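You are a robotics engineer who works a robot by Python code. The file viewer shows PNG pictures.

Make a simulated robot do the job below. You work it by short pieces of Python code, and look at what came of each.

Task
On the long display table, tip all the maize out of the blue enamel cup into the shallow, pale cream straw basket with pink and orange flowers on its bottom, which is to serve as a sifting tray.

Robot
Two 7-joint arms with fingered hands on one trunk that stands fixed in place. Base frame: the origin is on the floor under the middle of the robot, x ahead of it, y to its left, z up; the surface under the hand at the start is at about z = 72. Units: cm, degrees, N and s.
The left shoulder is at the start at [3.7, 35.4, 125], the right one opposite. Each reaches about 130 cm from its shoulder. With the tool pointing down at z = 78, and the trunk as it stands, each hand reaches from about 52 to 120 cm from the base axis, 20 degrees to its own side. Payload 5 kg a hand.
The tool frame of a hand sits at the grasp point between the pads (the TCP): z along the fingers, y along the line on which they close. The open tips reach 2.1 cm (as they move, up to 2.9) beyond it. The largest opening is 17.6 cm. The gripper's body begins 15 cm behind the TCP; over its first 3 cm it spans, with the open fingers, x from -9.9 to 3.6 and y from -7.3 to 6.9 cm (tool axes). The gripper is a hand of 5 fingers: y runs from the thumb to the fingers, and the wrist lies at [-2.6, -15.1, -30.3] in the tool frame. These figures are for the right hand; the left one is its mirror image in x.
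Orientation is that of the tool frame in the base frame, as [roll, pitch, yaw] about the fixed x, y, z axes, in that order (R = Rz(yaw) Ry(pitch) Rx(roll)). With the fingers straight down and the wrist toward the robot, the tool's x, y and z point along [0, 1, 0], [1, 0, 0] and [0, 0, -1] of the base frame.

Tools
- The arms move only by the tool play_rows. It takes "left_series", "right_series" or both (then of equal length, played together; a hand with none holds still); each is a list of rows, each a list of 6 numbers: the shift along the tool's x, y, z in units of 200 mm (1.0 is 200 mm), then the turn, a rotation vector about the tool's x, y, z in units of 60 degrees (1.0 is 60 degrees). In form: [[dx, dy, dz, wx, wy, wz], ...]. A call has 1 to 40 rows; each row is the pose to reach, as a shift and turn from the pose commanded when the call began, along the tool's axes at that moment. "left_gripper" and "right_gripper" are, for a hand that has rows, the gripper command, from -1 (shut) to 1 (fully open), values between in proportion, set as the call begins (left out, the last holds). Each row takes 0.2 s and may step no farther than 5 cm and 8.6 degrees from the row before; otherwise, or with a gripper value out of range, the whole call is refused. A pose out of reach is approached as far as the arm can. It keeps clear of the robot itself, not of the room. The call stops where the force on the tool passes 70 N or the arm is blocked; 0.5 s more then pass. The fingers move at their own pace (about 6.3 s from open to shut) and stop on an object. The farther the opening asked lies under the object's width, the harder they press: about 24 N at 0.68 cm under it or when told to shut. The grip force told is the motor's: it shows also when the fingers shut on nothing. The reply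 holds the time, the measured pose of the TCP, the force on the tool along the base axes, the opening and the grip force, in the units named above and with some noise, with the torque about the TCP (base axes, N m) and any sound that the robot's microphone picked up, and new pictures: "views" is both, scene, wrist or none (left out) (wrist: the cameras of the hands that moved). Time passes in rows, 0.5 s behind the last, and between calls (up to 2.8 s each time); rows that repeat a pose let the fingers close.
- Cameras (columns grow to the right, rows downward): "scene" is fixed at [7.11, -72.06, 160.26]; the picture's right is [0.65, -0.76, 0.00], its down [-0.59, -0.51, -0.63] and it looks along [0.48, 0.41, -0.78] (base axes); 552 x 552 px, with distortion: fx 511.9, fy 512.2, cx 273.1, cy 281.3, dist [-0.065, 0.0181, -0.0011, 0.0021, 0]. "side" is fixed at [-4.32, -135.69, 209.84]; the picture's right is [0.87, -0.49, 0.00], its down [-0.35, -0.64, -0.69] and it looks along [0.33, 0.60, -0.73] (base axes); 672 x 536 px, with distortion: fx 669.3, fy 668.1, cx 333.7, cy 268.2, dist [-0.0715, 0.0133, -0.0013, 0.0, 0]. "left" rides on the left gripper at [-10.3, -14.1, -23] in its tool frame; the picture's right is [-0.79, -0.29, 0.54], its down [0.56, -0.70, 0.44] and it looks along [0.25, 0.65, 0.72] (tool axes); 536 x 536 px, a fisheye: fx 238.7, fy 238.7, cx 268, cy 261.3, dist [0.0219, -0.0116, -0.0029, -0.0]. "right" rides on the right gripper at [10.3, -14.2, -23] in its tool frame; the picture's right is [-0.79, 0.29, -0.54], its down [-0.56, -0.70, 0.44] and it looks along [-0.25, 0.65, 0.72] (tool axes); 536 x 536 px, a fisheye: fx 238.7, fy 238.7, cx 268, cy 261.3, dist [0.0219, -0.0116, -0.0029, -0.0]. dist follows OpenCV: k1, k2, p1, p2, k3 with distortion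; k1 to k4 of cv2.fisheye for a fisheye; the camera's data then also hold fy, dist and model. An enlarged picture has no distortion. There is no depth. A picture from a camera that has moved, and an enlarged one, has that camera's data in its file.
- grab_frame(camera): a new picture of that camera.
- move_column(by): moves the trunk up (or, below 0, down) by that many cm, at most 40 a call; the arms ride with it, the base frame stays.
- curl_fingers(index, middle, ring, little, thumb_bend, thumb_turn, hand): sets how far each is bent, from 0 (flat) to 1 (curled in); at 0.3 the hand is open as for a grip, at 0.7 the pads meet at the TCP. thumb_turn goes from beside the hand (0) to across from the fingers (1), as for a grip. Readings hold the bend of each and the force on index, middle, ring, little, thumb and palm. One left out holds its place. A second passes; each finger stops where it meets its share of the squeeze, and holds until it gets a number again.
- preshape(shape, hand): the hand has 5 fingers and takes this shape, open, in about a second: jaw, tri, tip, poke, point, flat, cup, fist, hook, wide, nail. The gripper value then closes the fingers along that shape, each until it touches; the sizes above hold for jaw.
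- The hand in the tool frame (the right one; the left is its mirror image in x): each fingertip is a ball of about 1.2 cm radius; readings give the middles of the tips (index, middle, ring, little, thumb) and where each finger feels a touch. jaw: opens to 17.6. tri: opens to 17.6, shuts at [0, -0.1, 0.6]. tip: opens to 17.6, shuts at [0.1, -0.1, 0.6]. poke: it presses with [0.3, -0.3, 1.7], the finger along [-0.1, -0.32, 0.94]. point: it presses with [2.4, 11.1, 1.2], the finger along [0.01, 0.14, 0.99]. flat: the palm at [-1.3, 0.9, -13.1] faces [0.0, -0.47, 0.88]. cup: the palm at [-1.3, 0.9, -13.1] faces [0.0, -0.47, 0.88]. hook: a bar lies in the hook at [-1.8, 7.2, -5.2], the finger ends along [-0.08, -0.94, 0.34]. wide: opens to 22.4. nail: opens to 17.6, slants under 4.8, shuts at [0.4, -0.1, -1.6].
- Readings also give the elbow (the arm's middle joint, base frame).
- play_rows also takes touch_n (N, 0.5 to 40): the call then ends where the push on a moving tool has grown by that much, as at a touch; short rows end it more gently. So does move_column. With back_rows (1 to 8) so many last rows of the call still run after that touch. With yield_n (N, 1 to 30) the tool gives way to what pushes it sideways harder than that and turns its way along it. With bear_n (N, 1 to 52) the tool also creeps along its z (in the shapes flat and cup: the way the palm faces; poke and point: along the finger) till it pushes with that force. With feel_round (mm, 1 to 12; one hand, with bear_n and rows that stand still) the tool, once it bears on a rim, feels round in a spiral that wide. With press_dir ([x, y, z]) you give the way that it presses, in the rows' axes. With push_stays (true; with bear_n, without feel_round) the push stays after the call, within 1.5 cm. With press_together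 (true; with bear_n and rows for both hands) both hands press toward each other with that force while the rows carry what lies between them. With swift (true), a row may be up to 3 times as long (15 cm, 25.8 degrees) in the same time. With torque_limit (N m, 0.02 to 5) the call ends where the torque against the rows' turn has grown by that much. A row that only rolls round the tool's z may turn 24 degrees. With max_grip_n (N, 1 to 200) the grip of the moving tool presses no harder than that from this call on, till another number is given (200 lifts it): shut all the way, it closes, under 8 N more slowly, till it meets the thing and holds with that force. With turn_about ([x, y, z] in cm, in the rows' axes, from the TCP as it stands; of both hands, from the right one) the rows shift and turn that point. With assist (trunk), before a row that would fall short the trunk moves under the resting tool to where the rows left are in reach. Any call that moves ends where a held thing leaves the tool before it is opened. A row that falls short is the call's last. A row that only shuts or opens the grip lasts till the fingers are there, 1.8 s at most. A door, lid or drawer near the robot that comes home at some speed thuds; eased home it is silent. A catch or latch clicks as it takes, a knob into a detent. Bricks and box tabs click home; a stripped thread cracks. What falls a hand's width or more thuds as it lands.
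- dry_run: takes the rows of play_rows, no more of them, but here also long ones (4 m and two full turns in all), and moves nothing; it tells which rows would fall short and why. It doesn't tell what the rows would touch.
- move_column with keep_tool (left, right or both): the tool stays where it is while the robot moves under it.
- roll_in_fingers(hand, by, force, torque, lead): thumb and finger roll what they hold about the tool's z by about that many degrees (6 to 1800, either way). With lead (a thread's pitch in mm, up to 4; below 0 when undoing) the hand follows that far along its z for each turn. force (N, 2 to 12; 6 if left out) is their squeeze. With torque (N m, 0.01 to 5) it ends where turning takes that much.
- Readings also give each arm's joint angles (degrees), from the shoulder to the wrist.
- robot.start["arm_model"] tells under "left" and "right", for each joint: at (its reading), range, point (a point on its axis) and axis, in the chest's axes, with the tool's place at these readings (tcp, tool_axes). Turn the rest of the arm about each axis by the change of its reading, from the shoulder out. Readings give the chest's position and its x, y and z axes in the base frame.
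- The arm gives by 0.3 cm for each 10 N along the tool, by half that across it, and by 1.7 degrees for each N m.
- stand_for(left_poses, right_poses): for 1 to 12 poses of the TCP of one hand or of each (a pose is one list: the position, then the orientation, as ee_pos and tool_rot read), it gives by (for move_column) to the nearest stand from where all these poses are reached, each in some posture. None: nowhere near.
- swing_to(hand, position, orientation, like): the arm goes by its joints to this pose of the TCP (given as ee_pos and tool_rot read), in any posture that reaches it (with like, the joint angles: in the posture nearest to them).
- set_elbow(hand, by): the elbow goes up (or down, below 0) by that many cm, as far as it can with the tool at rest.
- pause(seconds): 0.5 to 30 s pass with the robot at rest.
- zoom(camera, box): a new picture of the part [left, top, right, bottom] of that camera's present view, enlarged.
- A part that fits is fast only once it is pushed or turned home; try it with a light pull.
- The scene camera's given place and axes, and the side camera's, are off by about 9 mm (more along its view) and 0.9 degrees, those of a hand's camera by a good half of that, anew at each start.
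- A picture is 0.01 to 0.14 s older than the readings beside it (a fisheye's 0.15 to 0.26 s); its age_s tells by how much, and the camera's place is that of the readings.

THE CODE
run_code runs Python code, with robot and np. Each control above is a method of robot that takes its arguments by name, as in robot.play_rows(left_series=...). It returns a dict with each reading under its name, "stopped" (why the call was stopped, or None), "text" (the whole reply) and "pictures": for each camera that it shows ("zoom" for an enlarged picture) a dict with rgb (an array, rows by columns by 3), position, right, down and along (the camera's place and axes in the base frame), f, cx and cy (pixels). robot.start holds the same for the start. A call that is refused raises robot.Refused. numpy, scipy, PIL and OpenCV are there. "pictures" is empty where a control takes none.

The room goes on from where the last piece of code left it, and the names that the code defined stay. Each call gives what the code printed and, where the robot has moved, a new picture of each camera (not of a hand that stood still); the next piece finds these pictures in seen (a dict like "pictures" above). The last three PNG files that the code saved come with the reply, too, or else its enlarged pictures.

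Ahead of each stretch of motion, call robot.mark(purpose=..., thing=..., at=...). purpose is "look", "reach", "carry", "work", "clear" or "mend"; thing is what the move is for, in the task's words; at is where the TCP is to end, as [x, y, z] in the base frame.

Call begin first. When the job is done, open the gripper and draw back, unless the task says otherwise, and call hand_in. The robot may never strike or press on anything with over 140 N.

Request:
begin()

```text
The code runs in /workdir/runs/start0.
clock: 0.0
left_ee_pos: [56.15, -1.22, 110.57]
left_tool_rot: [180.0, 0.0, 90.0]
left_force: [0.1, 1.0, 0.5]
left_ft_torque: [-0.02, 0.03, 0.03]
left_opening: 17.57
left_finger_force: 0.1
left_shape: jaw
left_bend: [0.3, 0.3, 0.3, 0.3, 0.3, 0.97]
left_finger forces: [0.0, 0.1, 0.0, 0.1, 0.0, 0.1]
left_fingertips: [[-1.09, 9.95, 0.51], [1.89, 10.03, 0.68], [4.81, 10.1, -0.07], [7.6, 9.86, -3.23], [-0.02, -10.13, 0.36]]
left_joint angles: [111.9, 16.7, -84.1, 123.9, -105.8, 100.5, -75.3]
left_elbow: [50.16, 46.4, 140.62]
right_ee_pos: [60.57, -68.89, 105.33]
right_tool_rot: [-179.9, 0.1, 89.7]
right_force: [0.2, -0.1, 0.4]
right_ft_torque: [-0.03, -0.03, 0.01]
right_opening: 17.56
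right_finger_force: 0.1
right_shape: jaw
right_bend: [0.3, 0.3, 0.3, 0.3, 0.3, 0.97]
right_finger forces: [0.0, 0.0, 0.0, 0.0, 0.1, 0.0]
right_fingertips: [[1.09, 9.95, 0.56], [-1.86, 10.07, 0.69], [-4.8, 10.08, 0.01], [-7.47, 9.85, -3.14], [0.0, -10.14, 0.34]]
right_joint angles: [-6.4, 76.1, 35.2, 119.3, 74.9, -83.1, 21.2]
right_elbow: [4.96, -84.29, 114.76]
trunk travel left (down, up): [-40.9, 39.2]
chest position: [3.5, 0.04, 125.07]
chest axes: [[0.9968, -0.0004, -0.0796], [0.0004, 1.0, 0.0001], [0.0796, -0.0001, 0.9968]]
at 0 s; pictures: scene, right, left, side
```

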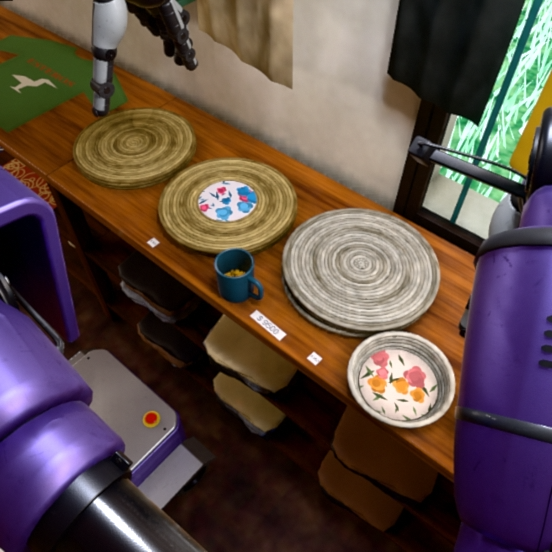

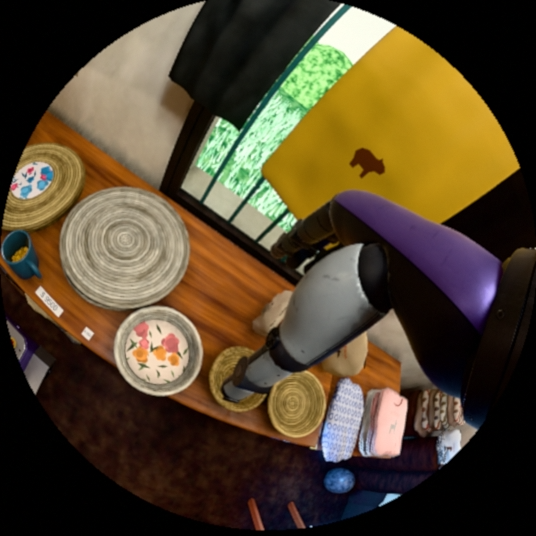

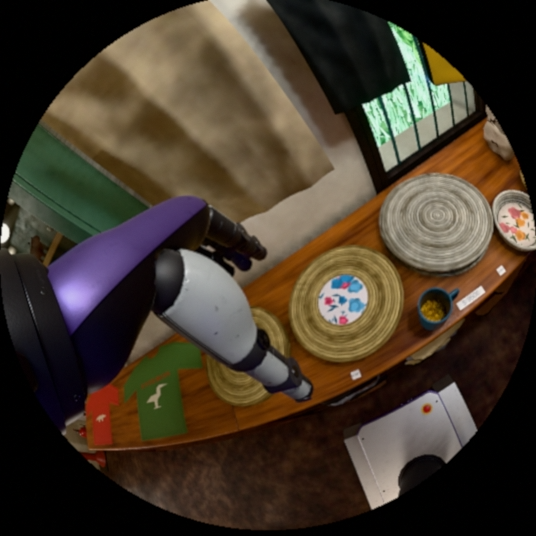

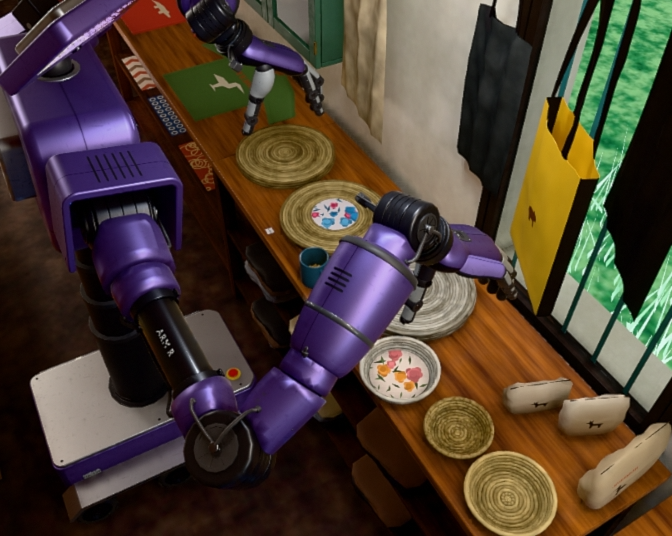

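```python
import json
st=robot.start
print(st.keys())
for k,v in st['pictures'].items():
    print(k,{a:b for a,b in v.items() if a!='rgb'})
print(st['arm_model'])
z1=robot.zoom(camera='scene',box=[195,230,285,320])
z2=robot.zoom(camera='scene',box=[335,315,465,445])
z3=robot.zoom(camera='left',box=[400,270,480,350])
print({a:b for a,b in z1['pictures']['zoom'].items() if a!='rgb'}, z1['pictures']['zoom']['rgb'].shape)
```

```text
dict_keys(['stopped', 'text', 'clock', 'left_ee_pos', 'left_tool_rot', 'left_force', 'left_ft_torque', 'left_opening', 'left_finger_force', 'left_shape', 'left_bend', 'left_finger forces', 'left_fingertips', 'left_joint angles', 'left_elbow', 'right_ee_pos', 'right_tool_rot', 'right_force', 'right_ft_torque', 'right_opening', 'right_finger_force', 'right_shape', 'right_bend', 'right_finger forces', 'right_fingertips', 'right_joint angles', 'right_elbow', 'trunk travel left (down, up)', 'chest position', 'chest axes', 'pictures', 'arm_model'])
scene {'position': array([  7.11, -72.06, 160.26]), 'right': array([ 0.6499, -0.76  ,  0.    ]), 'down': array([-0.5912, -0.5056, -0.6284]), 'along': array([ 0.4776,  0.4084, -0.7779]), 'f': 511.9, 'cx': 273.1, 'cy': 281.3, 'fy': 512.2, 'dist': array([-0.065 ,  0.0181, -0.0011,  0.0021,  0.    ]), 'model': 'radial', 'age_s': 0.063}
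right {'position': array([ 46.56, -58.43, 128.29]), 'right': array([ 0.2824, -0.792 ,  0.5412]), 'down': array([-0.707 , -0.5532, -0.4406]), 'along': array([ 0.6485, -0.2583, -0.7161]), 'f': 238.7, 'cx': 268.0, 'cy': 261.3, 'fy': 238.7, 'dist': array([ 0.0219, -0.0116, -0.0029, -0.    ]), 'model': 'fisheye', 'age_s': 0.184}
left {'position': array([ 42.01, -11.43, 133.57]), 'right': array([-0.2871, -0.7906, -0.5407]), 'down': array([-0.7026,  0.5576, -0.4421]), 'along': array([ 0.6511,  0.2529, -0.7156]), 'f': 238.7, 'cx': 268.0, 'cy': 261.3, 'fy': 238.7, 'dist': array([ 0.0219, -0.0116, -0.0029, -0.    ]), 'model': 'fisheye', 'age_s': 0.192}
side {'position': array([  -4.32, -135.69,  209.84]), 'right': array([ 0.8735, -0.4868,  0.    ]), 'down': array([-0.3543, -0.6359, -0.6856]), 'along': array([ 0.3337,  0.5989, -0.728 ]), 'f': 669.3, 'cx': 333.7, 'cy': 268.2, 'fy': 668.1, 'dist': array([-0.0715,  0.0133, -0.0013,  0.    ,  0.    ]), 'model': 'radial', 'age_s': 0.097}
{'left': {'at': [111.88, 16.74, -84.06, 123.89, -105.77, 100.46, -75.29], 'range': [[-66.0, 170.0], [-23.0, 147.0], [-147.0, 147.0], [2.0, 144.0], [-164.0, 164.0], [-115.0, 115.0], [-172.0, 172.0]], 'point': [[0.22, 26.85, -0.05], [0.22, 35.42, -0.05], [13.45, 39.73, 5.48], [45.14, 46.3, 19.15], [43.78, 31.2, 20.19], [34.17, 1.39, 19.09], [37.88, 1.4, 15.03]], 'axis': [[0.0, -1.0, 0.0001], [-0.3859, 0.0001, 0.9225], [-0.8835, -0.288, -0.3696], [0.4114, -0.0992, -0.9061], [0.3065, 0.9512, 0.035], [0.7143, -0.2541, 0.652], [-0.6743, -0.0007, 0.7385]], 'slides': [False, False, False, False, False, False, False], 'tcp': [52.03, -1.21, -9.63], 'tool_axes': [[-0.0003, 1.0, 0.0007], [0.9956, 0.0002, 0.0941], [0.0941, 0.0007, -0.9956]]}, 'right': {'at': [-6.41, 76.1, 35.18, 119.33, 74.88, -83.05, 21.17], 'range':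 [[-66.0, 170.0], [-23.0, 147.0], [-147.0, 147.0], [2.0, 144.0], [-164.0, 164.0], [-115.0, 115.0], [-172.0, 172.0]], 'point': [[0.22, -26.83, -0.05], [0.22, -35.4, -0.05], [-0.14, -49.94, -3.63], [2.24, -84.37, -10.23], [15.05, -82.5, -2.28], [39.12, -71.38, 14.42], [42.82, -71.41, 10.35]], 'axis': [[0.0, -1.0, 0.0001], [-0.9952, 0.0, 0.0974], [-0.0234, -0.9707, -0.239], [-0.4961, -0.1963, 0.8458], [0.7682, 0.3548, 0.5329], [0.2613, -0.9337, 0.245], [0.6731, -0.0057, -0.7395]], 'slides': [False, False, False, False, False, False, False], 'tcp': [56.95, -68.93, -14.32], 'tool_axes': [[0.0063, 1.0, -0.002], [0.9957, -0.0061, 0.0925], [0.0925, -0.0026, -0.9957]]}}
{'position': array([  7.11, -72.06, 160.26]), 'right': array([ 0.6499, -0.76  ,  0.    ]), 'down': array([-0.5912, -0.5056, -0.6284]), 'along': array([ 0.4776,  0.4084, -0.7779]), 'f': 3129.8, 'cx': 479.1, 'cy': 314.3, 'age_s': 0.063} (552, 552, 3)
at 0 s; pictures: 002_zoom.png, 003_zoom.png, 004_zoom.png
```

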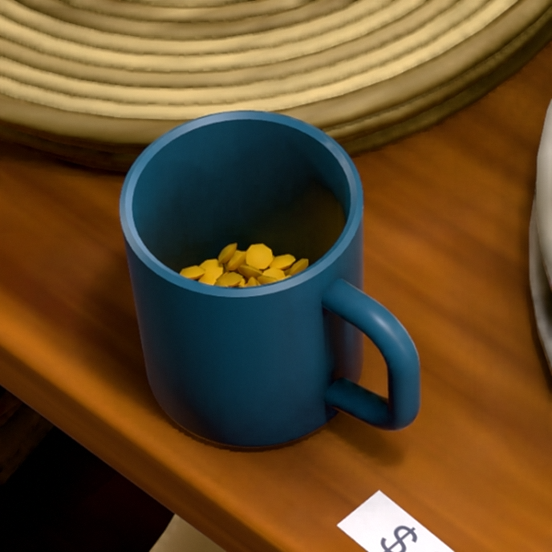

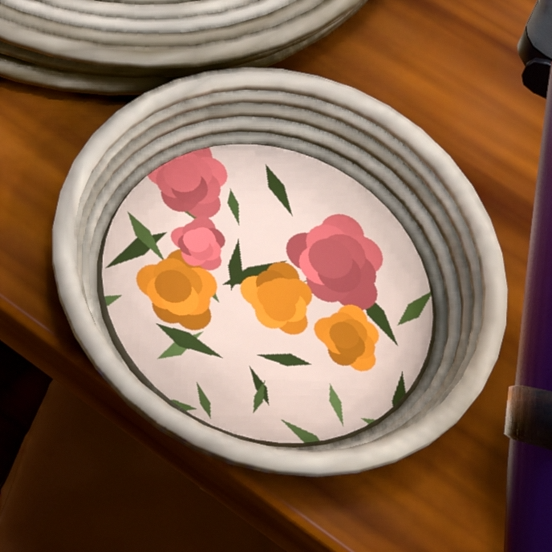

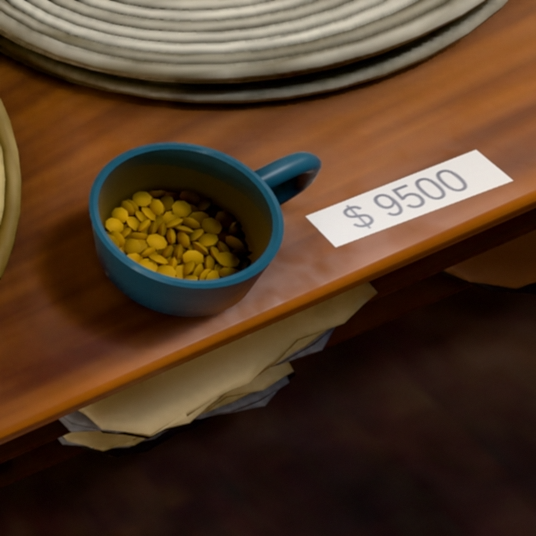

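```python
z4=robot.zoom(camera='side',box=[280,230,350,300])
z5=robot.zoom(camera='right',box=[0,215,80,295])
z6=robot.zoom(camera='right',box=[105,295,215,405])
for z in (z1,z2,z3,z4,z5,z6):
    print({a:b for a,b in z['pictures']['zoom'].items() if a!='rgb'}, z['pictures']['zoom']['rgb'].shape)
```

```text
{'position': array([  7.11, -72.06, 160.26]), 'right': array([ 0.6499, -0.76  ,  0.    ]), 'down': array([-0.5912, -0.5056, -0.6284]), 'along': array([ 0.4776,  0.4084, -0.7779]), 'f': 3129.8, 'cx': 479.1, 'cy': 314.3, 'age_s': 0.063} (552, 552, 3)
{'position': array([  7.11, -72.06, 160.26]), 'right': array([ 0.6499, -0.76  ,  0.    ]), 'down': array([-0.5912, -0.5056, -0.6284]), 'along': array([ 0.4776,  0.4084, -0.7779]), 'f': 2132.4, 'cx': -258.0, 'cy': -140.3, 'age_s': 0.063} (552, 552, 3)
{'position': array([ 42.01, -11.43, 133.57]), 'right': array([-0.2871, -0.7906, -0.5407]), 'down': array([-0.7026,  0.5576, -0.4421]), 'along': array([ 0.6511,  0.2529, -0.7156]), 'f': 776.3, 'cx': -476.5, 'cy': 40.4, 'age_s': 0.192} (536, 536, 3)
{'position': array([  -4.32, -135.69,  209.84]), 'right': array([ 0.8735, -0.4868,  0.    ]), 'down': array([-0.3543, -0.6359, -0.6856]), 'along': array([ 0.3337,  0.5989, -0.728 ]), 'f': 5131.4, 'cx': 479.4, 'cy': 293.3, 'age_s': 0.097} (538, 672, 3)
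{'position': array([ 46.56, -58.43, 128.29]), 'right': array([ 0.2824, -0.792 ,  0.5412]), 'down': array([-0.707 , -0.5532, -0.4406]), 'along': array([ 0.6485, -0.2583, -0.7161]), 'f': 125.0, 'cx': 267.8, 'cy': 267.8, 'age_s': 0.184} (536, 536, 3)
{'position': array([ 46.56, -58.43, 128.29]), 'right': array([ 0.2824, -0.792 ,  0.5412]), 'down': array([-0.707 , -0.5532, -0.4406]), 'along': array([ 0.6485, -0.2583, -0.7161]), 'f': 740.9, 'cx': 703.9, 'cy': -96.1, 'age_s': 0.184} (536, 536, 3)
at 0 s; pictures: 005_zoom.png, 006_zoom.png, 007_zoom.png
```

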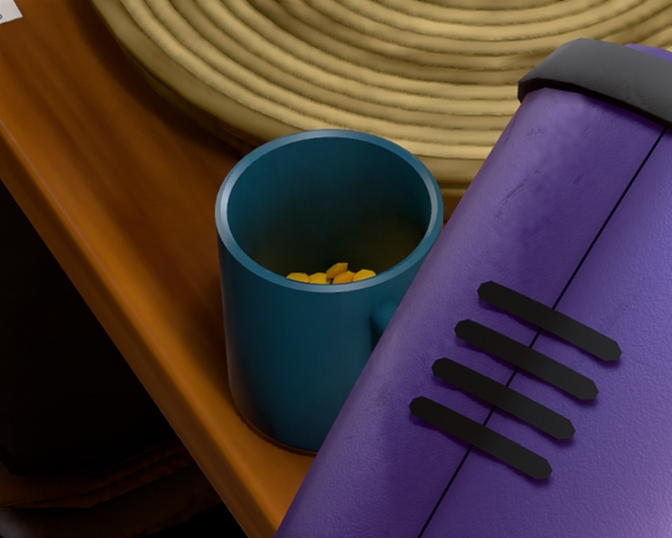

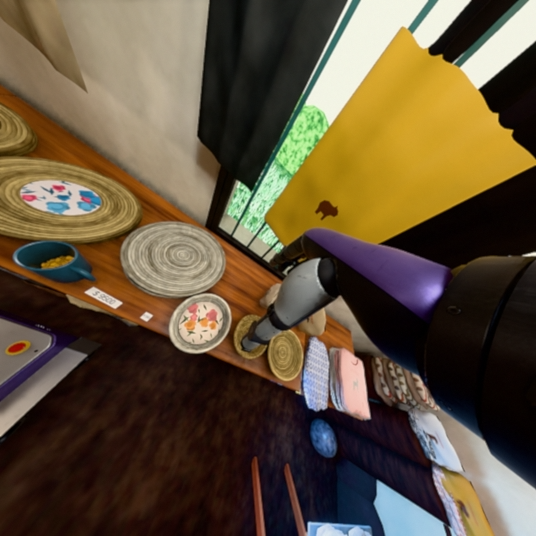

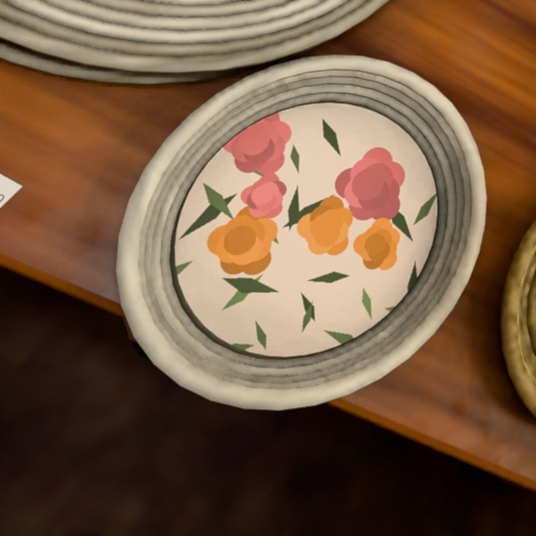

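```python
import cv2
from scipy.optimize import least_squares
from scipy.spatial.transform import Rotation as Rot
from PIL import Image, ImageDraw
def ray(c,u,v):
    if 'model' in c and c.get('dist') is not None:
        K=np.array([[c['f'],0,c['cx']],[0,c.get('fy',c['f']),c['cy']],[0,0,1.]])
        p=np.array([[[u,v]]],float)
        if c['model']=='fisheye': q=cv2.fisheye.undistortPoints(p,K,np.array(c['dist'],float))[0,0]
        else: q=cv2.undistortPoints(p,K,np.array(c['dist'],float))[0,0]
    else: q=((u-c['cx'])/c['f'],(v-c['cy'])/c['f'])
    d=q[0]*c['right']+q[1]*c['down']+c['along']
    return np.array(c['position'],float),d/np.linalg.norm(d)
def proj(c,P):
    P=np.atleast_2d(P)-c['position']
    X=np.stack([P@c['right'],P@c['down'],P@c['along']],1)
    if 'model' in c and c.get('dist') is not None:
        K=np.array([[c['f'],0,c['cx']],[0,c.get('fy',c['f']),c['cy']],[0,0,1.]])
        if c['model']=='fisheye':
            r=np.hypot(X[:,0],X[:,1]);th=np.arctan2(r,X[:,2]);k=c['dist']
            td=th*(1+k[0]*th**2+k[1]*th**4+k[2]*th**6+k[3]*th**8)
            return np.stack([c['cx']+c['f']*td*X[:,0]/r,c['cy']+c['f']*td*X[:,1]/r],1)
        return cv2.projectPoints(X,np.zeros(3),np.zeros(3),K,np.array(c['dist'],float))[0][:,0]
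    return np.stack([c['cx']+c['f']*X[:,0]/X[:,2],c['cy']+c['f']*X[:,1]/X[:,2]],1)
def onz(c,u,v,z):
    o,d=ray(c,u,v);return o+d*(z-o[2])/d[2]
def tri(obs):
    A=np.zeros((3,3));b=np.zeros(3);R=[]
    for c,u,v in obs:
        o,d=ray(c,u,v);M=np.eye(3)-np.outer(d,d);A+=M;b+=M@o;R.append((o,M))
    p=np.linalg.solve(A,b);return p,[round(float(np.linalg.norm(M@(p-o))),2) for o,M in R]
Z=[None]+[z['pictures']['zoom'] for z in (z1,z2,z3,z4,z5,z6)]
P0=st['pictures']
print('cup rim',tri([(Z[1],242,203),(Z[3],186,215),(Z[4],329,210)]))
print('cup rim',tri([(Z[1],242,203),(Z[3],186,215),(Z[4],329,210),(P0['right'],16,247)]))
print('label corner',tri([(Z[1],379,490),(Z[3],306,216),(Z[5],94,287)]))
print('label corner',tri([(Z[1],337,526),(Z[3],335,247),(Z[5],84,292)]))
print('orange',tri([(Z[2],346,336),(Z[6],376,243)]))
print('orange2',tri([(Z[2],175,287),(Z[6],239,240)]))
print('pink',tri([(Z[2],197,243),(Z[6],264,196)]))
print('leaf',tri([(Z[2],283,359),(Z[6],329,277)]))
print('handle top',tri([(Z[1],398,340),(Z[3],308,162)]))
for z in (80,81,82,83):
    print(z,[onz(Z[1],*p,z).round(1) for p in [(120,205),(364,203),(243,111),(243,297)]])
    print(z,[onz(Z[3],*p,z).round(1) for p in [(89,205),(284,225),(170,143),(200,288)]])
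```

```text
cup rim (array([ 52.27168041, -23.36643491,  82.30522825]), [1.3, 0.29, 1.14])
cup rim (array([ 52.6323119 , -23.43763529,  81.65112933]), [1.61, 0.53, 0.85, 0.96])
label corner (array([ 51.61535272, -30.09801177,  73.46596331]), [1.15, 0.66, 1.18])
label corner (array([ 49.65428114, -29.87486994,  73.48516206]), [1.01, 0.61, 1.04])
orange (array([ 55.1485978 , -65.15725657,  77.38528155]), [0.4, 0.4])
orange2 (array([ 52.49784064, -58.46656327,  77.11669966]), [0.5, 0.5])
pink (array([ 54.8025637 , -58.14688373,  77.41377369]), [0.59, 0.59])
leaf (array([ 52.64331504, -63.74269963,  77.17005201]), [0.48, 0.48])
handle top (array([ 52.22771065, -29.49771257,  81.85540226]), [0.51, 0.51])
80 [array([ 52.1, -17.6,  80. ]), array([ 57.5, -23.8,  80. ]), array([ 58. , -17.8,  80. ]), array([ 51.9, -23.5,  80. ])]
80 [array([ 55.1, -20.5,  80. ]), array([ 50.1, -26.9,  80. ]), array([ 56. , -25.9,  80. ]), array([ 49.1, -21.8,  80. ])]
81 [array([ 51.5, -18.2,  81. ]), array([ 56.9, -24.4,  81. ]), array([ 57.3, -18.4,  81. ]), array([ 51.3, -24.1,  81. ])]
81 [array([ 54.8, -20.4,  81. ]), array([ 49.9, -26.6,  81. ]), array([ 55.7, -25.7,  81. ]), array([ 49. , -21.7,  81. ])]
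82 [array([ 51. , -18.9,  82. ]), array([ 56.3, -25. ,  82. ]), array([ 56.7, -19.1,  82. ]), array([ 50.7, -24.7,  82. ])]
82 [array([ 54.6, -20.2,  82. ]), array([ 49.8, -26.3,  82. ]), array([ 55.5, -25.4,  82. ]), array([ 48.9, -21.5,  82. ])]
83 [array([ 50.4, -19.6,  83. ]), array([ 55.7, -25.6,  83. ]), array([ 56.1, -19.8,  83. ]), array([ 50.2, -25.3,  83. ])]
83 [array([ 54.3, -20. ,  83. ]), array([ 49.6, -26. ,  83. ]), array([ 55.2, -25.1,  83. ]), array([ 48.7, -21.3,  83. ])]
at 0 s; pictures: none, as the robot has not moved
```

```python
def zm(cam,box):
    return robot.zoom(camera=cam,box=box)['pictures']['zoom']
A1=zm('scene',[235,290,335,390])
A2=zm('left',[440,250,520,330])
A3=zm('right',[30,275,105,350])
```

```text
at 0 s; pictures: 008_zoom.png, 009_zoom.png, 010_zoom.png
```

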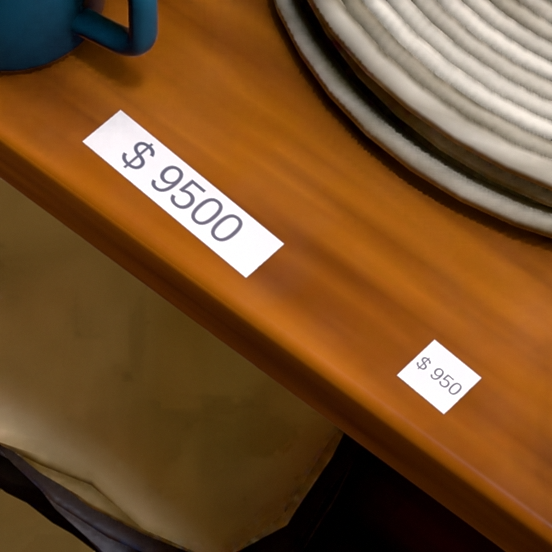

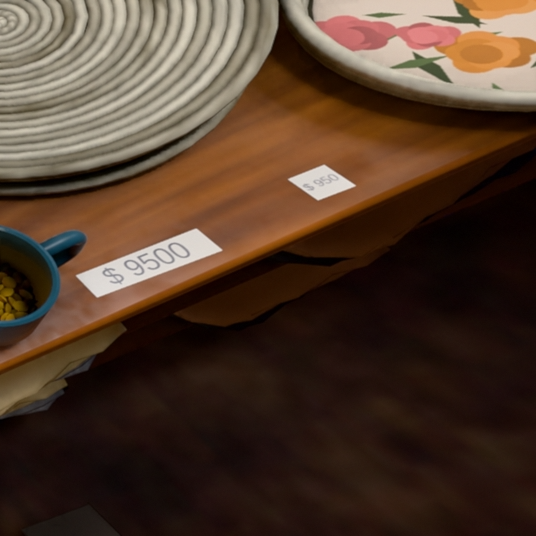

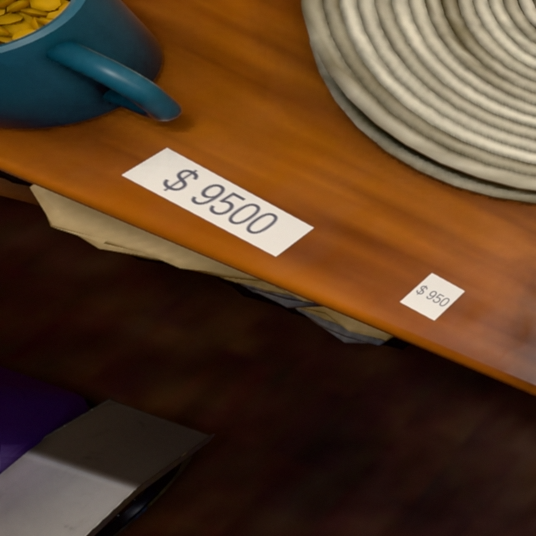

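```python
B1=zm('scene',[140,155,265,280])
B2=zm('left',[300,265,420,385])
B3=zm('side',[255,170,365,258])
```

```text
at 0 s; pictures: 011_zoom.png, 012_zoom.png, 013_zoom.png
```

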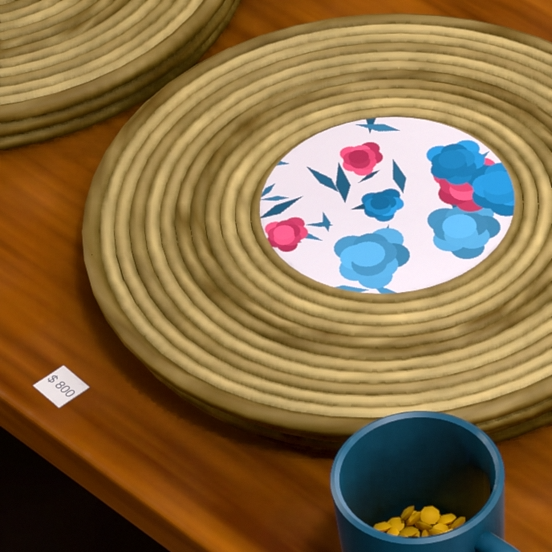

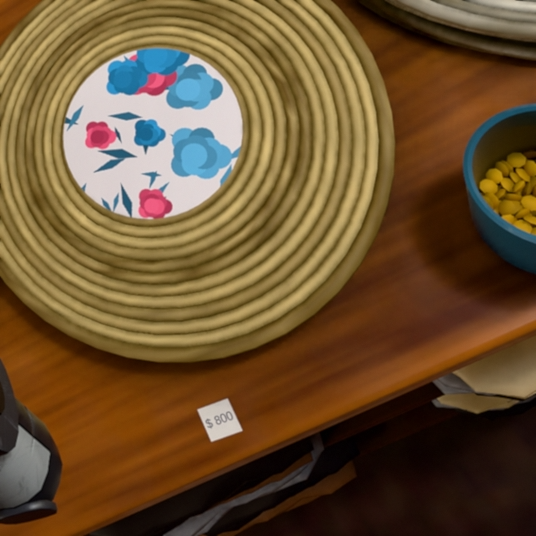

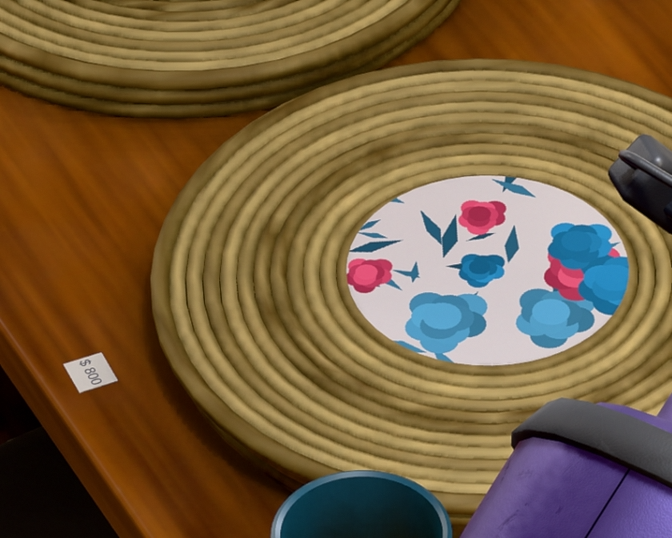

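```python
C1=zm('scene',[80,10,210,140])
C2=zm('side',[225,60,335,148])
C3=zm('side',[340,295,480,407])
```

```text
at 0 s; pictures: 014_zoom.png, 015_zoom.png, 016_zoom.png
```

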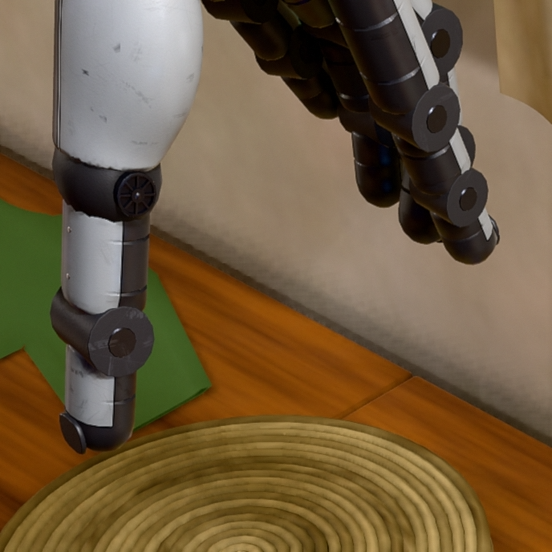

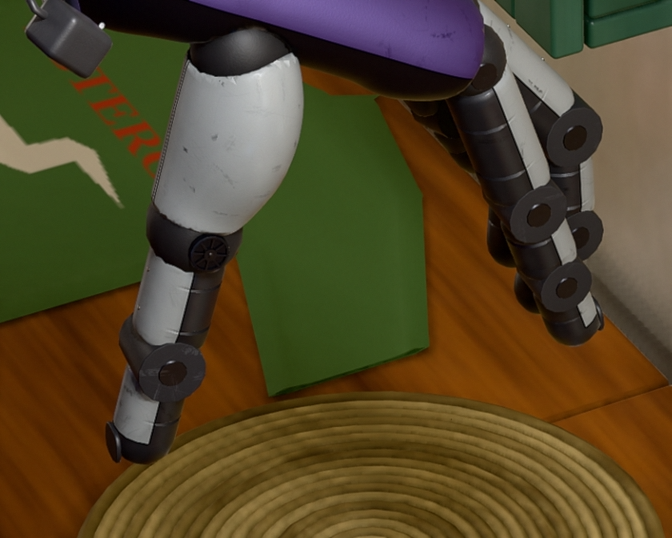

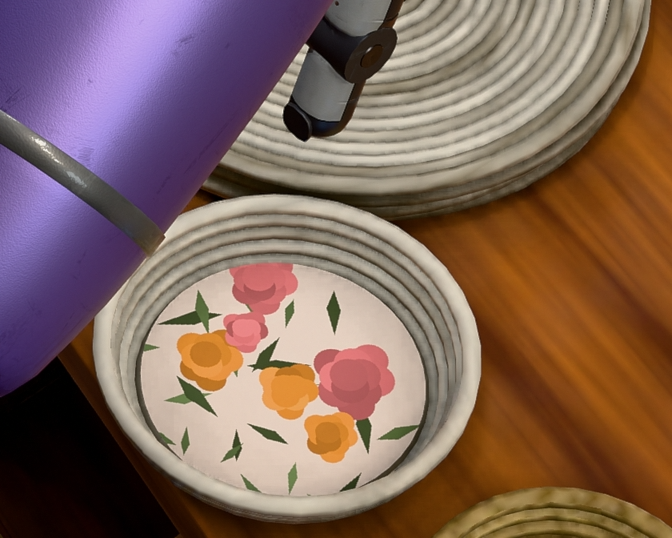

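```python
def Rm(rpy): return Rot.from_euler('xyz',rpy,degrees=True).as_matrix()
RL=Rm(st['left_tool_rot']);pL=np.array(st['left_ee_pos']);RR=Rm(st['right_tool_rot']);pR=np.array(st['right_ee_pos'])
names=['scene','side','left','right']
def camname(c):
    return min(names,key=lambda n:np.linalg.norm(P0[n]['position']-c['position']))
feats={
'l1':[(Z[1],379.5,490),(Z[3],306,216),(A1,120.5,110),(A2,76,275),(A3,167,148)],
'l2':[(Z[1],337,526),(Z[3],335,247),(A1,82,141),(A2,97,297),(A3,122,175)],
'l3':[(Z[3],476,149.5),(A1,284,243.5),(A2,197,228.5),(A3,314,227.5)],
'l4':[(Z[3],513.5,180),(A1,246.5,278),(A2,222.5,250),(A3,276,256.5)],
's1':[(A1,434.5,339),(A2,288.5,179),(A3,432,273)],
's2':[(A1,397,376),(A2,318,200),(A3,400,301.5)],
's3':[(A1,482,378),(A2,324.5,164.5),(A3,465,291)],
's4':[(A1,444.5,414.5),(A2,356,185),(A3,434.5,320.5)],
'e1':[(B1,63,365),(B2,197,409),(B3,101,352)],
'e2':[(B1,33,385),(B2,211,441.5),(B3,63.5,363)],
'e3':[(B1,89.5,387),(B2,227.5,398),(B3,118,380.5)],
'e4':[(B1,59,408),(B2,242.5,430.5),(B3,80,392.5)],
'f1':[(B1,361,158),(B2,100,135),(B3,482,216)],
'f2':[(B1,286,234),(B2,154,204),(B3,369,274)],
'f3':[(B1,382,204),(B2,148,133),(B3,482,269)],
'o1':[(Z[2],346,336),(Z[6],376,243),(C3,330,436)],
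'o2':[(Z[2],175,287),(Z[6],239,240),(C3,207,354),(A2,482,53)],
'p1':[(Z[2],197,243),(Z[6],264,196),(C3,245,330),(A2,428,37)],
'lf':[(Z[2],283,359),(Z[6],329,277),(C3,267,434)],
}
known=[(pL+RL@np.array(st['left_fingertips'][4]),[(C1,103,421),(C2,143,437)]),
       (pL+RL@np.array(st['left_fingertips'][0]),[(C1,469,240),(C2,571,320)]),
       (pR+RR@np.array(st['right_fingertips'][4]),[(C3,321,112)])]
def adj(c,x):
    R=Rot.from_rotvec(x[3:]).as_matrix();d=dict(c)
    d['position']=c['position']+x[:3]
    for k in('right','down','along'):d[k]=R@c[k]
    return d
fk=list(feats)
X0=np.concatenate([np.zeros(24)]+[tri(feats[k])[0] for k in fk]+[[72.]])
def res(X,zs=0.5):
    cx={n:X[6*i:6*i+6] for i,n in enumerate(names)};r=[]
    for n in names:
        s=1 if n in('scene','side') else .55
        r+=list(cx[n][:3]/(0.65*s))+list(cx[n][3:]/np.radians(0.55*s))
    for j,k in enumerate(fk):
        P=X[24+3*j:27+3*j]
        for c,u,v in feats[k]:
            r+=list((proj(adj(c,cx[camname(c)]),P)[0]-[u,v])/(1. if k[0] in 'lse' and k!='lf' else 2.))
        if k[0] in 'lse' and k!='lf': r.append((P[2]-X[-1])/0.05)
    for P,obs in known:
        for c,u,v in obs: r+=list((proj(adj(c,cx[camname(c)]),P)[0]-[u,v])/6.)
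    r.append((X[-1]-72)/zs)
    return np.array(r)
for zs in (10,0.5):
    sol=least_squares(res,X0,args=(zs,));X=sol.x
    print('cost',sol.cost,len(sol.fun),'table',X[-1])
    CX={n:X[6*i:6*i+6] for i,n in enumerate(names)}
    for n in names:print(n,CX[n][:3].round(2),np.degrees(CX[n][3:]).round(2))
    LM={k:X[24+3*j:27+3*j] for j,k in enumerate(fk)}
    print({k:v.round(1).tolist() for k,v in LM.items()})
fix=lambda c:adj(c,CX[camname(c)])
```

```text
cost 9.549212363277828 177 table 71.787031472356
scene [-0.18  0.08 -0.42] [-0.81  0.64 -0.46]
side [-0.02 -0.01 -0.01] [-0.02 -0.16 -0.1 ]
left [0.08 0.2  0.52] [-0.01 -0.13  0.18]
right [-0.13  0.04 -0.08] [0.03 0.1  0.24]
{'l1': [51.6, -30.4, 71.8], 'l2': [49.6, -30.2, 71.8], 'l3': [51.0, -38.9, 71.8], 'l4': [49.0, -38.7, 71.8], 's1': [51.3, -45.5, 71.8], 's2': [49.3, -45.4, 71.8], 's3': [51.2, -47.8, 71.8], 's4': [49.2, -47.6, 71.8], 'e1': [51.5, 1.6, 71.8], 'e2': [49.5, 1.8, 71.8], 'e3': [51.3, -0.6, 71.8], 'e4': [49.3, -0.5, 71.8], 'f1': [70.8, -2.3, 75.5], 'f2': [63.9, -3.3, 75.4], 'f3': [68.9, -5.6, 75.4], 'o1': [56.0, -66.1, 72.5], 'o2': [53.0, -58.9, 72.7], 'p1': [55.6, -58.6, 72.7], 'lf': [53.2, -64.5, 72.7]}
cost 9.609766686864647 177 table 71.85746523480499
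scene [-0.19  0.08 -0.42] [-0.81  0.63 -0.46]
side [-0.    0.02 -0.05] [-0.01 -0.16 -0.1 ]
left [0.07 0.16 0.54] [-0.03 -0.13  0.18]
right [-0.14  0.03 -0.06] [0.03 0.1  0.24]
{'l1': [51.6, -30.4, 71.9], 'l2': [49.6, -30.2, 71.8], 'l3': [51.0, -38.9, 71.9], 'l4': [48.9, -38.8, 71.9], 's1': [51.3, -45.5, 71.9], 's2': [49.3, -45.4, 71.8], 's3': [51.2, -47.8, 71.9], 's4': [49.1, -47.6, 71.9], 'e1': [51.4, 1.6, 71.9], 'e2': [49.4, 1.7, 71.9], 'e3': [51.3, -0.7, 71.9], 'e4': [49.3, -0.5, 71.9], 'f1': [70.7, -2.3, 75.5], 'f2': [63.8, -3.3, 75.5], 'f3': [68.9, -5.7, 75.4], 'o1': [56.0, -66.1, 72.6], 'o2': [53.0, -58.9, 72.8], 'p1': [55.5, -58.6, 72.8], 'lf': [53.2, -64.5, 72.7]}
at 0 s; pictures: none, as the robot has not moved
```

```python
def fitcirc(obs,x0):
    def r(x):
        return [np.linalg.norm(onz(fix(c),u,v,x[2])[:2]-x[:2])-x[3] for c,pts in obs for u,v in pts]
    s=least_squares(r,x0);return s.x.round(2),np.abs(s.fun).max().round(2)
cup,_=fitcirc([(Z[1],[(120,205),(364,203),(243,111),(243,297)]),(Z[3],[(89,205),(284,225),(170,143),(200,288)]),(Z[4],[(215,210),(443,210),(330,129),(330,292)])],[52,-23,81,4]);print('cup',cup,_)
bas,_=fitcirc([(Z[2],[(53,250),(255,68),(508,290),(310,476)]),(Z[6],[(117,265),(335,55),(487,200),(270,409)]),(C3,[(93,345),(280,195),(481,360),(300,521)])],[55,-63,77,11]);print('basket',bas,_)
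bb,_=fitcirc([(Z[2],[(103,270),(245,144),(433,305),(290,442)]),(Z[6],[(175,255),(335,103),(437,205),(270,356)]),(C3,[(141,380),(280,264),(426,400)])],[55,-63,73,8]);print('basket bottom',bb,_)
print('handle',tri([(fix(Z[1]),398,340),(fix(Z[3]),308,162),(fix(A3),145,92)]))
for p in [(345,297),(398,340),(405,380),(400,412),(340,392)]:
    o,d=ray(fix(Z[1]),*p); print([ (o+d*(x-o[0])/d[0]).round(1) for x in (52,52.5)])
print('handle L',[onz(fix(Z[3]),*p,79).round(1) for p in [(268,182),(320,160)]])
print('edge',[onz(fix(Z[3]),*p,71.9).round(1) for p in [(0,440),(270,325),(535,205)]],[onz(fix(Z[6]),*p,71.9).round(1) for p in [(0,265),(535,487)]])
print('grey',fitcirc([(P0['scene'],[(283,262),(355,208),(440,275),(365,332)]),(P0['right'],[(60,245),(125,187),(190,245),(125,308)]),(P0['left'],[(379,220),(435,173),(493,222),(440,273)])],[68,-38,75,16]))
print('mat',fitcirc([(P0['scene'],[(158,205),(228,158),(298,205),(200,251)]),(P0['left'],[(289,305),(348,245),(404,300),(345,362)])],[68,-8,75,16]))
def circ(x,y,z,r,n=60):
    t=np.linspace(0,2*np.pi,n);return np.stack([x+r*np.cos(t),y+r*np.sin(t),np.full(n,z)],1)
def over(c,curves,f=True):
    im=Image.fromarray(c['rgb']).convert('RGB');d=ImageDraw.Draw(im)
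    for cu in curves:
        d.line([tuple(p) for p in proj(fix(c) if f else c,cu)],fill=(255,0,0),width=1)
    return im
def sheet(ims,name):
    W=sum(i.width for i in ims);H=max(i.height for i in ims);s=Image.new('RGB',(W,H));x=0
    for i in ims:s.paste(i,(x,0));x+=i.width
    s.save(name)
cv=[circ(*cup),circ(cup[0],cup[1],71.9,cup[3])]
sheet([over(Z[1],cv),over(Z[3],cv),over(Z[4],cv)],'ov.png')
```

```text
cup [ 52.79 -23.54  80.83   4.  ] 0.06
basket [ 55.73 -62.12  75.27   9.9 ] 0.13
basket bottom [ 55.66 -62.14  72.82   7.32] 0.05
handle (array([ 52.82239502, -30.45992747,  78.56538805]), [0.34, 0.09, 0.34])
[array([ 52. , -28.8,  80.8]), array([ 52.5, -28.3,  79.9])]
[array([ 52. , -31.1,  80.4]), array([ 52.5, -30.6,  79.5])]
[array([ 52. , -31.3,  78.5]), array([ 52.5, -30.9,  77.6])]
[array([ 52. , -31.1,  76.5]), array([ 52.5, -30.6,  75.6])]
[array([ 52. , -28.4,  75.3]), array([ 52.5, -27.9,  74.3])]
handle L [array([ 52.6, -28.2,  79. ]), array([ 52.5, -30.7,  79. ])]
edge [array([47.7, -8.6, 71.9]), array([ 47.5, -24.8,  71.9]), array([ 47.6, -38.4,  71.9])] [array([ 47.7, -49.6,  71.9]), array([ 47.7, -82.7,  71.9])]
grey (array([ 73.35, -41.27,  75.37,  17.09]), np.float64(0.29))
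mat (array([69.39, -5.77, 74.75, 16.66]), np.float64(0.19))
at 0 s; pictures: ov.png
```

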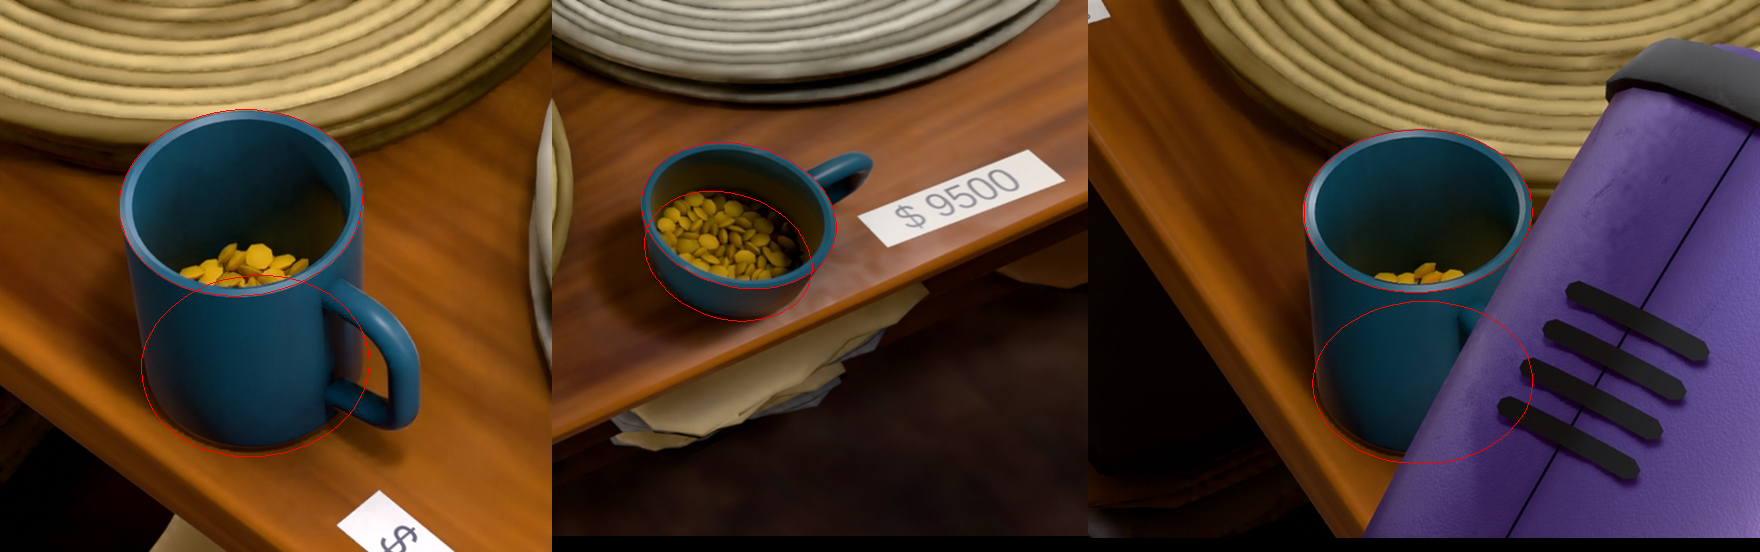

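```python
D1=zm('side',[420,205,545,305])
D2=zm('side',[340,175,540,335])
D3=zm('scene',[250,225,370,345])
tl=lambda p:(RL.T@(p-pL)).round(1)
for n,a,b in [('iPIP',(436,117),(538,215)),('iDIP',(468,198),(567,288)),('tIP',(121,343),(172,373)),('tMCP',(137,194),(210,254)),('mPIP',(441,41),(575,137))]:
    p,e=tri([(fix(C1),*a),(fix(C2),*b)]);print(n,tl(p),e)
```

```text
iPIP [-2.8  7.5 -6.5] [0.01, 0.01]
iDIP [-2.4  9.1 -2.2] [0.01, 0.01]
tIP [-1.4 -9.  -3.2] [0.02, 0.02]
tMCP [-2.6 -7.3 -9. ] [0.01, 0.01]
mPIP [ 0.4 11.  -7.4] [0.01, 0.01]
at 0 s; pictures: 017_zoom.png, 018_zoom.png, 019_zoom.png
```

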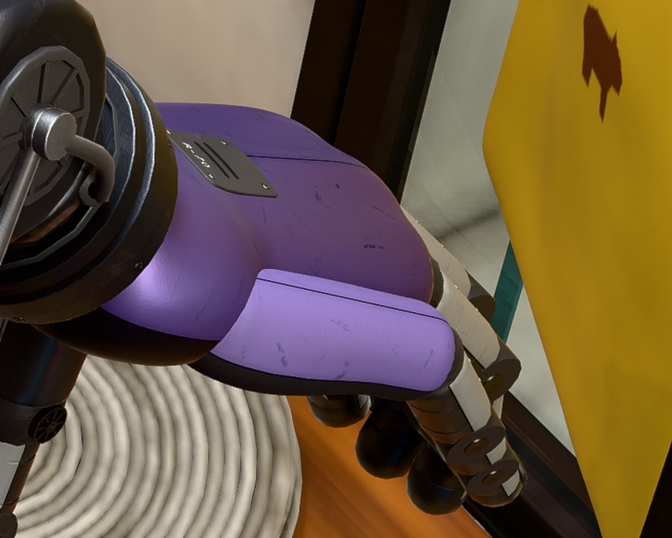

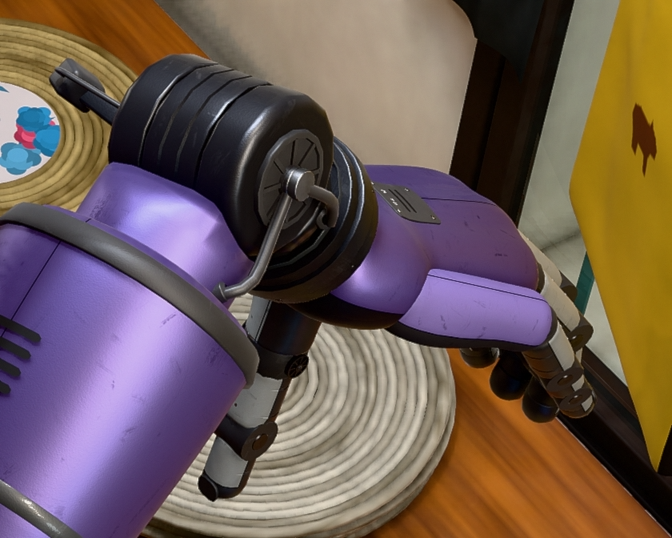

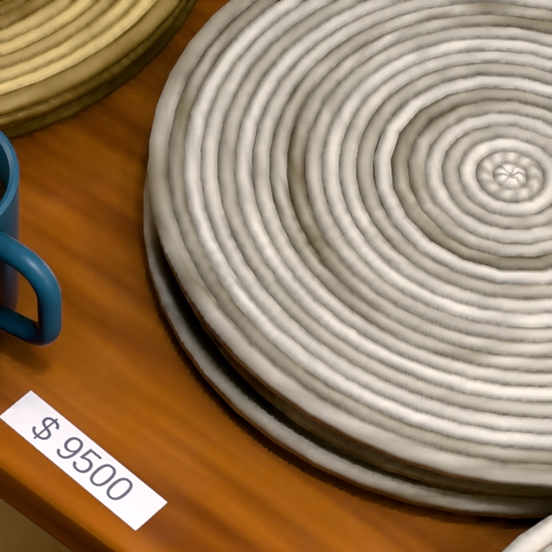

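```python
def ontoolx(c,u,v,x):
    o,d=ray(fix(c),u,v);o=RR.T@(o-pR);d=RR.T@d;return (o+d*(x-o[0])/d[0]).round(1)
print('lPIP',ontoolx(D1,476,446,-9),'lDIP',ontoolx(D1,494,478,-9),'lMCP',ontoolx(D1,435,370,-7.5),'rPIP',ontoolx(D1,496,380,-6.4))
print('grey centre',tri([(fix(D3),510,174),(fix(A2),4,22),(fix(P0['right']),125,239)]))
print('grey',fitcirc([(D3,[(150,150),(165,250),(250,380),(400,465),(200,35)]),(A3,[(302,10),(330,85),(400,145),(500,188)]),(A2,[(0,180),(130,166),(230,108),(277,30)])],[73,-41,75,17]))
print('grey low',[onz(fix(D3),*p,72.6).round(1) for p in [(144,220),(160,300),(230,400),(340,475),(480,514)]])
am=st['arm_model']['right']
AX=np.array(am['axis']);AX/=np.linalg.norm(AX,axis=1)[:,None];PT=np.array(am['point']);Q0=np.array(am['at']);RG=np.array(am['range'])
CH=np.array(st['chest axes']).T;CP=np.array(st['chest position'])
def fk_(q,dz=0):
    R=np.eye(3);t=np.zeros(3);pts=[]
    for i in range(7):
        pts.append(R@PT[i]+t)
        Ri=Rot.from_rotvec(AX[i]*np.radians(q[i]-Q0[i])).as_matrix()
        t=t+R@(PT[i]-Ri@PT[i]);R=R@Ri
    o=CP+[0,0,dz]
    return CH@(R@np.array(am['tcp'])+t)+o,CH@R@np.array(am['tool_axes']).T,np.array(pts)@CH.T+o
def ik(p,R,q0,dz=0,w=0.01):
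    def r(q):
        a,B,_=fk_(q,dz);return np.concatenate([a-p,30*Rot.from_matrix(B@R.T).as_rotvec(),w*(q-q0)])
    s=least_squares(r,np.clip(q0,RG[:,0]+2.1,RG[:,1]-2.1),bounds=(RG[:,0]+2,RG[:,1]-2));return s.x,np.linalg.norm(s.fun[:6])
a,B,pts=fk_(Q0);print(a,B.round(3),pts.round(1));print('joints in tool',((pts-a)@B).round(1), (B.T@CH@AX[6]).round(3))
def Rg(a,th,roll=0):
    a=np.radians(a);th=np.radians(th)
    z=np.array([np.cos(a)*np.cos(th),np.sin(a)*np.cos(th),-np.sin(th)]);y=np.array([np.sin(a),-np.cos(a),0]);x=np.cross(y,z)
    return Rot.from_rotvec(np.radians(roll)*np.array([np.cos(a),np.sin(a),0])).as_matrix()@np.stack([x,y,z],1)
for a in (60,70,80,90):
    for th in (30,40,50):
        q,e=ik(np.array([52.8,-23.5,78.5]),Rg(a,th),Q0);print(a,th,q.round(0),round(e,2),fk_(q)[2][[3,5]].round(0).tolist())
```

```text
lPIP [-9.   6.4 -8.7] lDIP [-9.   7.8 -6.1] lMCP [ -7.5   4.9 -12. ] rPIP [-6.4  9.6 -8. ]
grey centre (array([ 72.45534191, -41.52526245,  76.71904551]), [0.08, 0.23, 0.17])
grey (array([ 73.19, -41.53,  75.63,  17.08]), np.float64(0.28))
grey low [array([ 62.1, -28.3,  72.6]), array([ 58.9, -31.9,  72.6]), array([ 56.6, -37.9,  72.6]), array([ 56.6, -44.1,  72.6]), array([ 58.9, -49.9,  72.6])]
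[ 59.100316 -68.911348 106.255711] [[ 0.007  1.     0.013]
 [ 1.    -0.007 -0.003]
 [-0.002  0.013 -1.   ]] [[  3.7 -26.8 125. ]
 [  3.7 -35.4 125. ]
 [  3.1 -49.9 121.5]
 [  4.9 -84.3 114.7]
 [ 18.3 -82.5 121.6]
 [ 43.6 -71.4 136.3]
 [ 47.  -71.4 132. ]]
joints in tool [[ 41.7 -55.4 -19.6]
 [ 33.1 -55.4 -19.5]
 [ 18.6 -56.  -16. ]
 [-15.8 -54.   -9.1]
 [-13.9 -40.5 -15.8]
 [ -2.6 -15.1 -30.3]
 [ -2.6 -11.8 -25.9]] [-0.     0.602  0.799]
60 30 [-27.  -1.   8. 139.  34. -49.  38.] 0.04 [[-19.0, -35.0, 80.0], [26.0, -40.0, 91.0]]
60 40 [-23.   2.   3. 142.  21. -58.  46.] 0.75 [[-16.0, -37.0, 79.0], [28.0, -38.0, 95.0]]
60 50 [-16.   8.  -3. 142.  10. -68.  53.] 2.61 [[-10.0, -42.0, 77.0], [31.0, -36.0, 98.0]]
70 30 [-24.  11.   8. 136.  47. -50.  37.] 0.03 [[-16.0, -45.0, 80.0], [29.0, -44.0, 91.0]]
70 40 [-20.  12.   4. 140.  33. -59.  44.] 0.03 [[-13.0, -46.0, 79.0], [30.0, -42.0, 96.0]]
70 50 [-14.  17.  -1. 142.  22. -69.  50.] 0.86 [[-8.0, -50.0, 78.0], [32.0, -39.0, 99.0]]
80 30 [-20.  21.   7. 131.  60. -50.  32.] 0.02 [[-11.0, -54.0, 81.0], [33.0, -48.0, 91.0]]
80 40 [-17.  22.   5. 136.  46. -58.  40.] 0.02 [[-9.0, -54.0, 80.0], [34.0, -45.0, 96.0]]
80 50 [-12.  24.  -0. 140.  34. -68.  46.] 0.03 [[-5.0, -56.0, 80.0], [34.0, -42.0, 100.0]]
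90 30 [-15.  27.   6. 126.  72. -53.  25.] 0.01 [[-7.0, -59.0, 82.0], [38.0, -51.0, 91.0]]
90 40 [-12.  30.   3. 131.  59. -58.  33.] 0.02 [[-5.0, -60.0, 82.0], [38.0, -48.0, 96.0]]
90 50 [ -9.  31.  -1. 135.  47. -66.  39.] 0.02 [[-2.0, -61.0, 82.0], [38.0, -45.0, 100.0]]
at 0 s; pictures: none, as the robot has not moved
```

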